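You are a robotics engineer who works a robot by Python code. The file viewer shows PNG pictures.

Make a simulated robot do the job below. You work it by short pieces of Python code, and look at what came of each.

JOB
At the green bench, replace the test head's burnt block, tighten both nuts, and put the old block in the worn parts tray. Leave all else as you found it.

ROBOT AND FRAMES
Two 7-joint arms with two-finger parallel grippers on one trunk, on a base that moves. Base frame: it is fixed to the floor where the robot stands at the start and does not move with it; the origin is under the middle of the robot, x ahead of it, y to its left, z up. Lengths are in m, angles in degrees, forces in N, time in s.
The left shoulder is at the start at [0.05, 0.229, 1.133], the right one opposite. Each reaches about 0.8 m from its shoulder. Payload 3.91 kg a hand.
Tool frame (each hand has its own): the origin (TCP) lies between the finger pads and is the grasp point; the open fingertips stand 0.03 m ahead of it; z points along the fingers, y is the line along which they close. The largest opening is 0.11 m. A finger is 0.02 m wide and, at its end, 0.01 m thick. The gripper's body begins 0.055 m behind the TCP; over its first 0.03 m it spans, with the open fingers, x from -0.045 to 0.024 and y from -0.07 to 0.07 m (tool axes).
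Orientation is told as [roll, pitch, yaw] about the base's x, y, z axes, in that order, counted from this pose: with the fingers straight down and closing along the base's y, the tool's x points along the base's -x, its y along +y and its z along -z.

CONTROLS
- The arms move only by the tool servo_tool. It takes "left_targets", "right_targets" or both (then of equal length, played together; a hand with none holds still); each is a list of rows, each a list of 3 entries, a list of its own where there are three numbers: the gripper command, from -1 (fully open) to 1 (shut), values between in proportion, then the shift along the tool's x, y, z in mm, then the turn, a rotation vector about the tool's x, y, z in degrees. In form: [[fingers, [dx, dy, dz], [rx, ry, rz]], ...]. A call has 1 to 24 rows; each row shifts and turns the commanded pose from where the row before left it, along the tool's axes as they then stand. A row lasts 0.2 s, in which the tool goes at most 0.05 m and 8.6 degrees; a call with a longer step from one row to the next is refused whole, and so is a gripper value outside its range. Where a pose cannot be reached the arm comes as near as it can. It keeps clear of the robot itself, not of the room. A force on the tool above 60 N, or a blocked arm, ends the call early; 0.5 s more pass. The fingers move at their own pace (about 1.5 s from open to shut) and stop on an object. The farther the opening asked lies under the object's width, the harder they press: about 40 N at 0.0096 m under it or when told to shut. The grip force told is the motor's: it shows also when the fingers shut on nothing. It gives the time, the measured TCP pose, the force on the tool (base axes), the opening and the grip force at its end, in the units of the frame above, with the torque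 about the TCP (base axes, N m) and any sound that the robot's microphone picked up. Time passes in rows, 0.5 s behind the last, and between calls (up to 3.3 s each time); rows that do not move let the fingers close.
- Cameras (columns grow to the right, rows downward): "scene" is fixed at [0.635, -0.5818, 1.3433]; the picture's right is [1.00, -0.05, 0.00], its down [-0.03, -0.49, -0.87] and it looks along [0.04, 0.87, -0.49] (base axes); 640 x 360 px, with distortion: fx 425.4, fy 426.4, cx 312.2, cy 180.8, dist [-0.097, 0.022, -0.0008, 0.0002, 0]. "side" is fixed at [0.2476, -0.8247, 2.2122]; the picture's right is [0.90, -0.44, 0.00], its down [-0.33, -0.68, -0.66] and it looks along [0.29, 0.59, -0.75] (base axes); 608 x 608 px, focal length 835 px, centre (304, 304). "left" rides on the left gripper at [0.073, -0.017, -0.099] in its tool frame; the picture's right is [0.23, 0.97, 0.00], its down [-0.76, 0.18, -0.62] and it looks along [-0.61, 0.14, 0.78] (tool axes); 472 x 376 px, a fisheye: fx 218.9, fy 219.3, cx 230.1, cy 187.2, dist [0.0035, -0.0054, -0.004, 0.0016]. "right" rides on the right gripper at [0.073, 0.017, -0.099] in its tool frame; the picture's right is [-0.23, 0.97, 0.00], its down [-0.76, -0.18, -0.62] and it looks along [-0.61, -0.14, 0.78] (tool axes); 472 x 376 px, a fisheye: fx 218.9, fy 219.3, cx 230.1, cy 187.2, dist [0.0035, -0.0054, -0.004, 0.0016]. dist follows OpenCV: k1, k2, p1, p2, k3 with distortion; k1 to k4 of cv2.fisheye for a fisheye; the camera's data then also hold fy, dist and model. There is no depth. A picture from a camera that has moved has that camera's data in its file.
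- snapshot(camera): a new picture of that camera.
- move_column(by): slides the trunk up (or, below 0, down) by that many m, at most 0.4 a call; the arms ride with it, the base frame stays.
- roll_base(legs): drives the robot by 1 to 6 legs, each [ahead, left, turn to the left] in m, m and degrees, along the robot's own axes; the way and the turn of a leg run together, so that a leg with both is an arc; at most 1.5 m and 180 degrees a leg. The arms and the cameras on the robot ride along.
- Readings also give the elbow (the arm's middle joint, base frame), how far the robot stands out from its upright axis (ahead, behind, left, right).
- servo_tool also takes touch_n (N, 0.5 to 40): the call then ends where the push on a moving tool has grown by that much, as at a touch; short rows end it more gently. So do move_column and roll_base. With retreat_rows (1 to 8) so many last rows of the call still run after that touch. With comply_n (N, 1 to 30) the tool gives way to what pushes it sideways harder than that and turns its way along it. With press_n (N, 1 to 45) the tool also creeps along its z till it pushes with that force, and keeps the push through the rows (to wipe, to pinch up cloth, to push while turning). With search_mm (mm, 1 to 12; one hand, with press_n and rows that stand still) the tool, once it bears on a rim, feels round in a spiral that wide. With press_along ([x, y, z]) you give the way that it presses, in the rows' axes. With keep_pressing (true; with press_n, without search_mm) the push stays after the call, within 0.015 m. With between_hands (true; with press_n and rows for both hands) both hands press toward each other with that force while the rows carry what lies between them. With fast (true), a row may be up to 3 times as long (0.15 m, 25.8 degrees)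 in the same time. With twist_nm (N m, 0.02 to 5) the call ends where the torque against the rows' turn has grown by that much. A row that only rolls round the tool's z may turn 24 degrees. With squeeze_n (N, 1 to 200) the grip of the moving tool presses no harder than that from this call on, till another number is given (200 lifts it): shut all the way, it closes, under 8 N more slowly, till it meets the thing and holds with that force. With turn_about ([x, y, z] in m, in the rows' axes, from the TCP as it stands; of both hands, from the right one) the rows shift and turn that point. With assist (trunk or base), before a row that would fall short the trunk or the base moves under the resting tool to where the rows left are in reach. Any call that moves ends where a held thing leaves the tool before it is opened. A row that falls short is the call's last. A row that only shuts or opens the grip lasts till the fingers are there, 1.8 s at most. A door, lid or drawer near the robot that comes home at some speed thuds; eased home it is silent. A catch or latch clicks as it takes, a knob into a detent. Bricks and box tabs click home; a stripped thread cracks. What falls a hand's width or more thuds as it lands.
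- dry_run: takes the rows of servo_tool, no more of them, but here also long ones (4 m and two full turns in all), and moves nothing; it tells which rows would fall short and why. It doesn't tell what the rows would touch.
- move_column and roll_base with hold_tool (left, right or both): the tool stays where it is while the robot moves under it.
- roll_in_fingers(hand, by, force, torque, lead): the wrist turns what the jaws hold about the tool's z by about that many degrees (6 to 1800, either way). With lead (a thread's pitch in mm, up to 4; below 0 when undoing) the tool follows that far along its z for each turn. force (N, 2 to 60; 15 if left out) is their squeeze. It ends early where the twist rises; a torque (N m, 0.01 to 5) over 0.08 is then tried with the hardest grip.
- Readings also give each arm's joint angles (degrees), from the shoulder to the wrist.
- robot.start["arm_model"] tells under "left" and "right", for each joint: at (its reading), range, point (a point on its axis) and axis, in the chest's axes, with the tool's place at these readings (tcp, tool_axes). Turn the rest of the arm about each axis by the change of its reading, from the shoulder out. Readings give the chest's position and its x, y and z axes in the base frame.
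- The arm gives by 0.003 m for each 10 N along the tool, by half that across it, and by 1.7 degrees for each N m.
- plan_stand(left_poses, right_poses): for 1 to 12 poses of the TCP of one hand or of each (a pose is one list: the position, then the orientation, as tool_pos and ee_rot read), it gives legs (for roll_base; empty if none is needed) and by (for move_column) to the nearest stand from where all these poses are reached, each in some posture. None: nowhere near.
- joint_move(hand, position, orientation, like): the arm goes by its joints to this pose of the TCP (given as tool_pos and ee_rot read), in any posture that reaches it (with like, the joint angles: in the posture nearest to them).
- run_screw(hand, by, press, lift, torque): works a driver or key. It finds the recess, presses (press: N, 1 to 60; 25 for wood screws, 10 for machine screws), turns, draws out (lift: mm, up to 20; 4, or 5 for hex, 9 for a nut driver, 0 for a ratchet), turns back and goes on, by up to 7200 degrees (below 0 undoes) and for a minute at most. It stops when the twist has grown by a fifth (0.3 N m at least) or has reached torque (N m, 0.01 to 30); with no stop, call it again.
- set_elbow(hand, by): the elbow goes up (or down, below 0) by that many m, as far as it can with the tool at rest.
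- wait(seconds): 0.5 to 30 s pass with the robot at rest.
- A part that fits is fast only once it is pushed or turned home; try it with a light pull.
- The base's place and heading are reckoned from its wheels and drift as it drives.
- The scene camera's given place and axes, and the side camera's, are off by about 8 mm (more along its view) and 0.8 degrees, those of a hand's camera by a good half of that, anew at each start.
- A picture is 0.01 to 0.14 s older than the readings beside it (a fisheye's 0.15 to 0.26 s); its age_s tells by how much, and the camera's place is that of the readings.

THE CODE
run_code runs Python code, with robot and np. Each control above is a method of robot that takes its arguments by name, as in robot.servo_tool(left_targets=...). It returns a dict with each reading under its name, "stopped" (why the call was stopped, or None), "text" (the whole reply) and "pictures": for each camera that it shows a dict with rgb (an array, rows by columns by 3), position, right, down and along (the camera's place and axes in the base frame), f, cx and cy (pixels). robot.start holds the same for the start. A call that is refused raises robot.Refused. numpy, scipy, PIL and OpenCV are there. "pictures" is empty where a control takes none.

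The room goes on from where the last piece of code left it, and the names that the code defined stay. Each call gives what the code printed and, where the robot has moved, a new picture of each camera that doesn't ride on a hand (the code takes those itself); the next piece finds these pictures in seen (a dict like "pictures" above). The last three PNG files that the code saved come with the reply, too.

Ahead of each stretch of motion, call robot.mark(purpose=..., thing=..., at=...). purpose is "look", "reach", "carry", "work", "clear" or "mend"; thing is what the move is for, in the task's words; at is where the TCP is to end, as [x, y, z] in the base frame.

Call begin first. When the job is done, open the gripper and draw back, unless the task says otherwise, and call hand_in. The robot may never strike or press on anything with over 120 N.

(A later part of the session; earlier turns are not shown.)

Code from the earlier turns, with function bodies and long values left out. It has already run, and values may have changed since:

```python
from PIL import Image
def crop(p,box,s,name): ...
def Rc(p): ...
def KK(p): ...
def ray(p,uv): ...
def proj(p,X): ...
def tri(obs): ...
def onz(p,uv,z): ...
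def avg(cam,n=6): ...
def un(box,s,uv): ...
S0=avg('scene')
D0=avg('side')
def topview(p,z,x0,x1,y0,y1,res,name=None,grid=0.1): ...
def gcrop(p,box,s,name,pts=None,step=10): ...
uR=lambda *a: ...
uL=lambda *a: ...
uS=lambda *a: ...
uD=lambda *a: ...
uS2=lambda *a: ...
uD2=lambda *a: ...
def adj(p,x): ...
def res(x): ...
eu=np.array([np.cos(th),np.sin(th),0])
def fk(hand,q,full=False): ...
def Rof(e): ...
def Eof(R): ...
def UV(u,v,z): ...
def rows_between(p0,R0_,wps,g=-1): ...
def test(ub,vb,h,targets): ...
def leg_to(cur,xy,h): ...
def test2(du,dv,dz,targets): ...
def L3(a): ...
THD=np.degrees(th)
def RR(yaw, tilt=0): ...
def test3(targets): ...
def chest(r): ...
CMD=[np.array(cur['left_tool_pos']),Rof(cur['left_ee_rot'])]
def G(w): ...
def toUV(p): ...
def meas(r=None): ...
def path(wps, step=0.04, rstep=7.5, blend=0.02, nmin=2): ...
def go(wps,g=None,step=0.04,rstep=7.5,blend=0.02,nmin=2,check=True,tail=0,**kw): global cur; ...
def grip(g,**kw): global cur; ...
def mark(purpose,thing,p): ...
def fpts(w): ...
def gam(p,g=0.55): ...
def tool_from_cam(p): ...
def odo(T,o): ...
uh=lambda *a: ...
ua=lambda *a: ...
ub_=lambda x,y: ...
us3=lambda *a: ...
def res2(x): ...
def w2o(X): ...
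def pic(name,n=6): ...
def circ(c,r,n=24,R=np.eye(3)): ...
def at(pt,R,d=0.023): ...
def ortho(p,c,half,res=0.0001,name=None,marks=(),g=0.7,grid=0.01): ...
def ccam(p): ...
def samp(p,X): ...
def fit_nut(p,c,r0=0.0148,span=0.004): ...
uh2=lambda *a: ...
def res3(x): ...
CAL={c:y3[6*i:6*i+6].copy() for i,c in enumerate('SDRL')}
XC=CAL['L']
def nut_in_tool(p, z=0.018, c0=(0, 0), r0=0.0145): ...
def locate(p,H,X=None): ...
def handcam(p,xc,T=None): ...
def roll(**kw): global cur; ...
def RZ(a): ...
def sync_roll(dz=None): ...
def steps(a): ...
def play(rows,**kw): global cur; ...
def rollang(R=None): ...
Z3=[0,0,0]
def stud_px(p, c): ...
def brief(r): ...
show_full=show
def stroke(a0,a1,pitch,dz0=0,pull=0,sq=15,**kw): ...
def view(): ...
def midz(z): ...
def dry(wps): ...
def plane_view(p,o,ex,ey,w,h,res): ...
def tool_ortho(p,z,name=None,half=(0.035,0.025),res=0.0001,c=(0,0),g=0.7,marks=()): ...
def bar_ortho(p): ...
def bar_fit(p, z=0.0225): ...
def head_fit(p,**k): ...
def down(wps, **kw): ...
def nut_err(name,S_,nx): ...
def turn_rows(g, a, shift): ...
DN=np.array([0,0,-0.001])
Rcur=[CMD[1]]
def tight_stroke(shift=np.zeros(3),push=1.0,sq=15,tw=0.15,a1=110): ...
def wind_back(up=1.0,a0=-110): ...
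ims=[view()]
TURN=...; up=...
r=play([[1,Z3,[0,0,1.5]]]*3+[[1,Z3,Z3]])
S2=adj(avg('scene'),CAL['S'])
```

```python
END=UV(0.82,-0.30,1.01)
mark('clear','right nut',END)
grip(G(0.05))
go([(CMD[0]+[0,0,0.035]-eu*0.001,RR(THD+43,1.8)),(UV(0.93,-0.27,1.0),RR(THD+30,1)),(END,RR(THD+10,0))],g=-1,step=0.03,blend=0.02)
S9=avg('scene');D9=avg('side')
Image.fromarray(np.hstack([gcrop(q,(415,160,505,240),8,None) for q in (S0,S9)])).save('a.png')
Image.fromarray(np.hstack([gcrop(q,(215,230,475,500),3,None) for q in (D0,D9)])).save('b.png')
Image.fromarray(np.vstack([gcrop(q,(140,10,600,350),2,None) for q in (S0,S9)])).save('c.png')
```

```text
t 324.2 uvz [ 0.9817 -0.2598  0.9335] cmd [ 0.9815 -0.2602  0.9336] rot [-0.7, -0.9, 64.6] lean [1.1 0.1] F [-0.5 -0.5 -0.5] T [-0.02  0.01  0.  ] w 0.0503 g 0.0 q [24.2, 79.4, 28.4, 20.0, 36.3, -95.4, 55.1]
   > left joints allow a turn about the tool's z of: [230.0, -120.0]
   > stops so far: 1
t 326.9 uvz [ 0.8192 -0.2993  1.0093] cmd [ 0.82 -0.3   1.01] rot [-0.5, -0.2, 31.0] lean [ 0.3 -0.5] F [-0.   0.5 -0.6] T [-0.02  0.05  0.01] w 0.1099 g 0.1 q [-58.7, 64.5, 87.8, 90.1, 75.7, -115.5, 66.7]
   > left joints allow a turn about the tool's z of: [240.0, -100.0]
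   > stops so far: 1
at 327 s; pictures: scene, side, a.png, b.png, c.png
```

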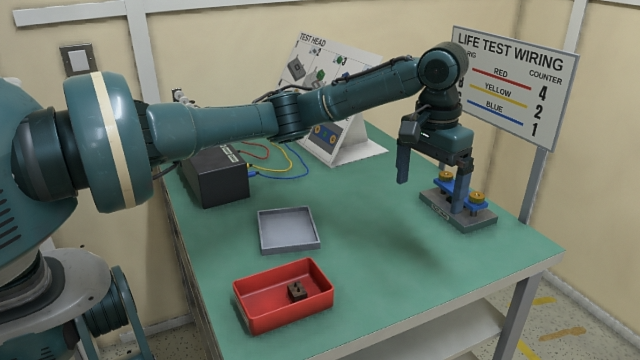

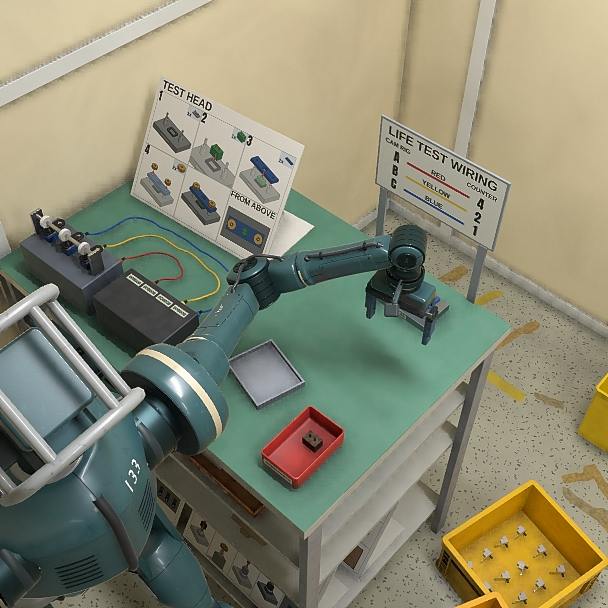

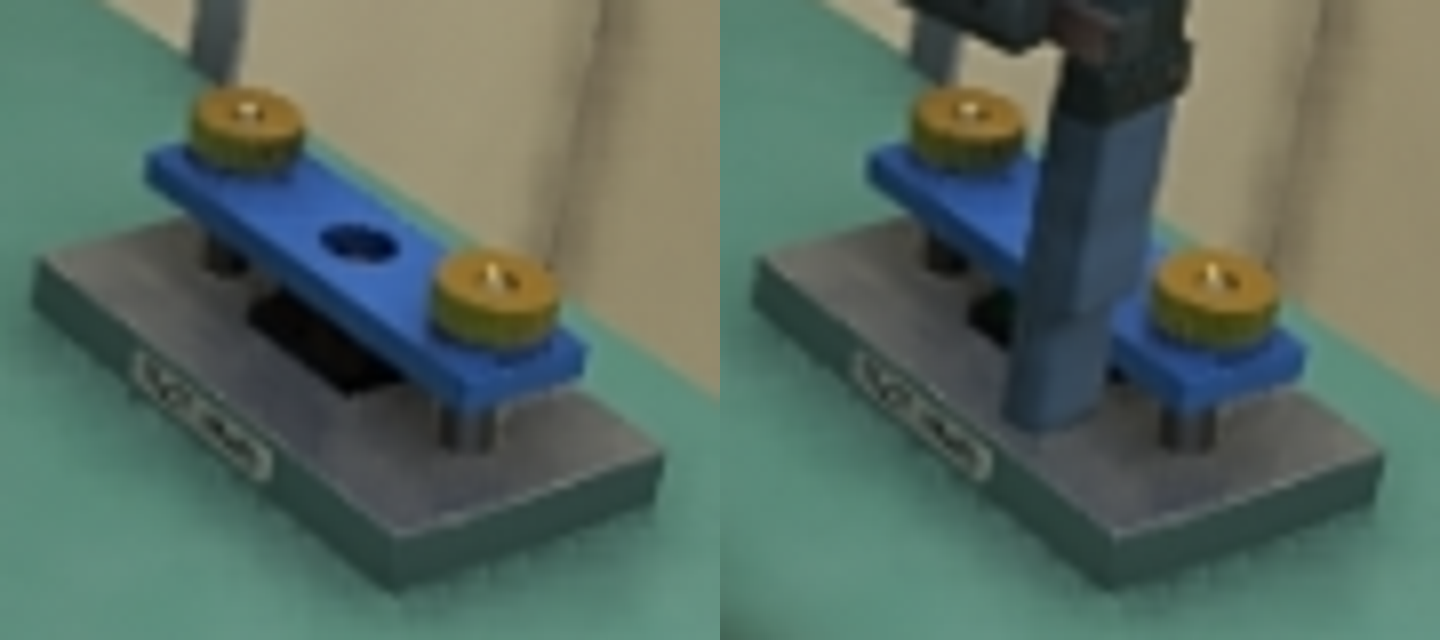

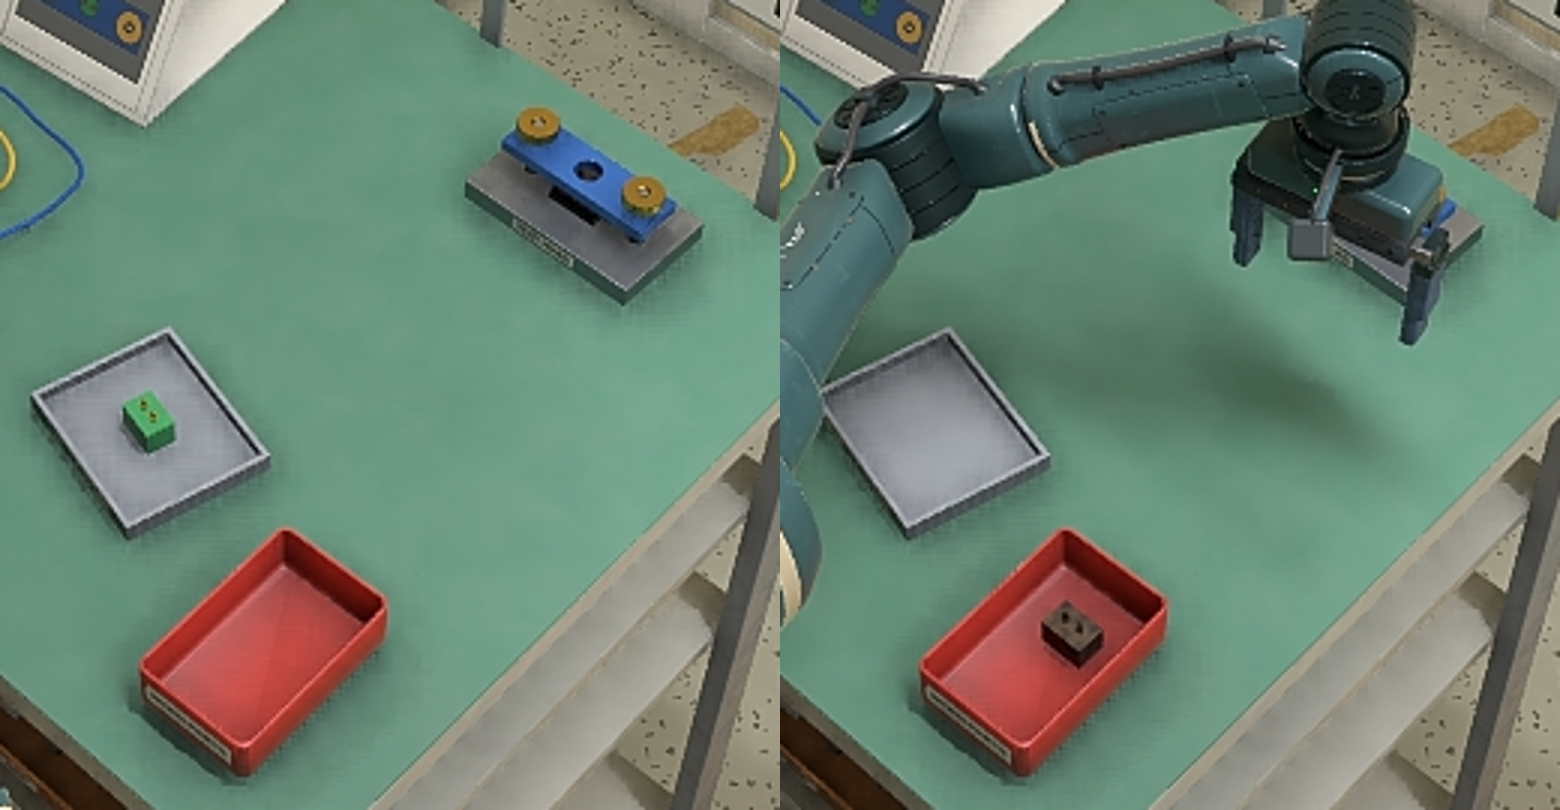

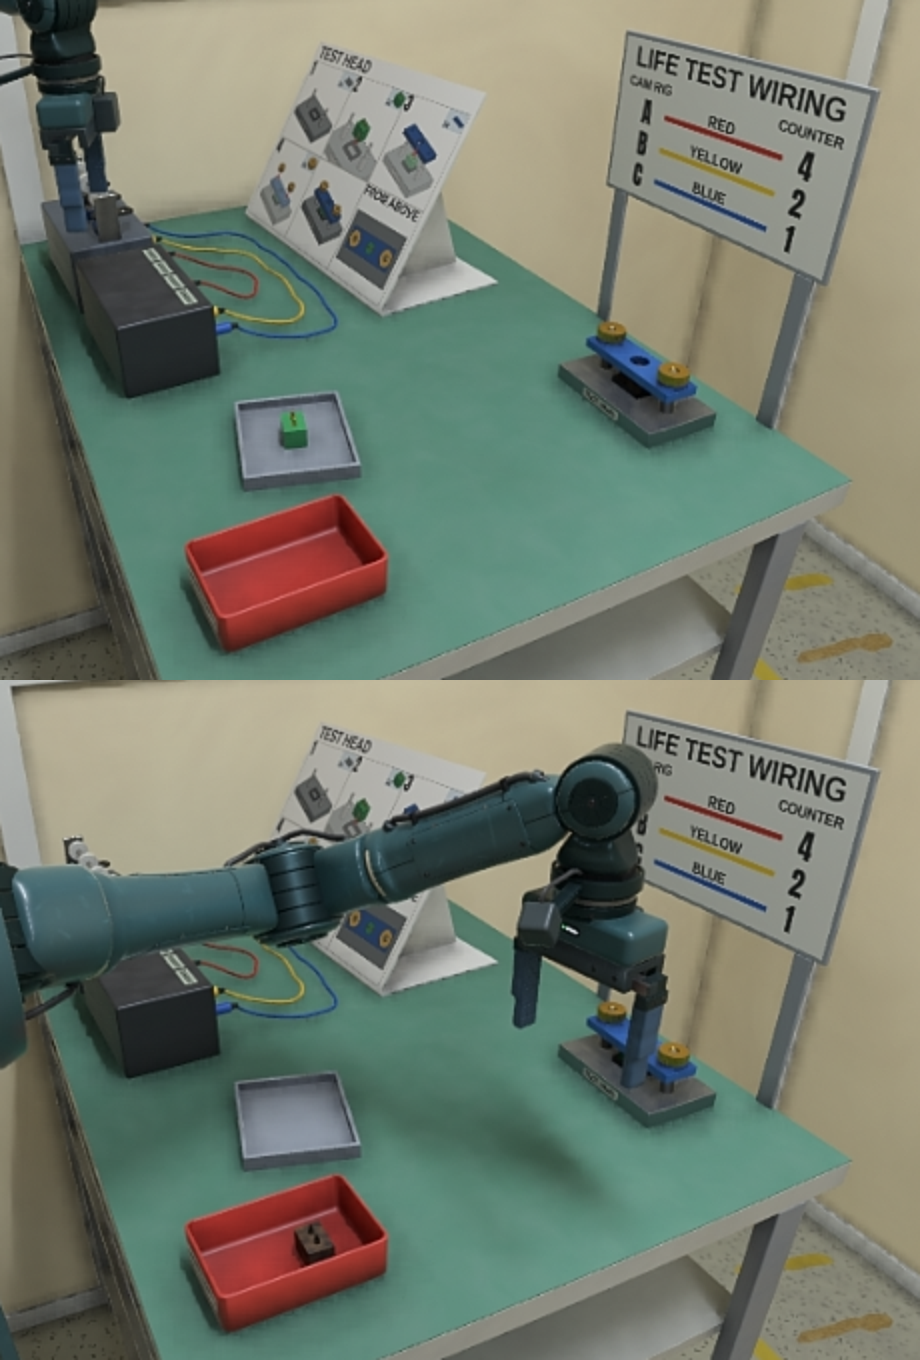

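Request:
hand_in()

```text
Handed in.
```

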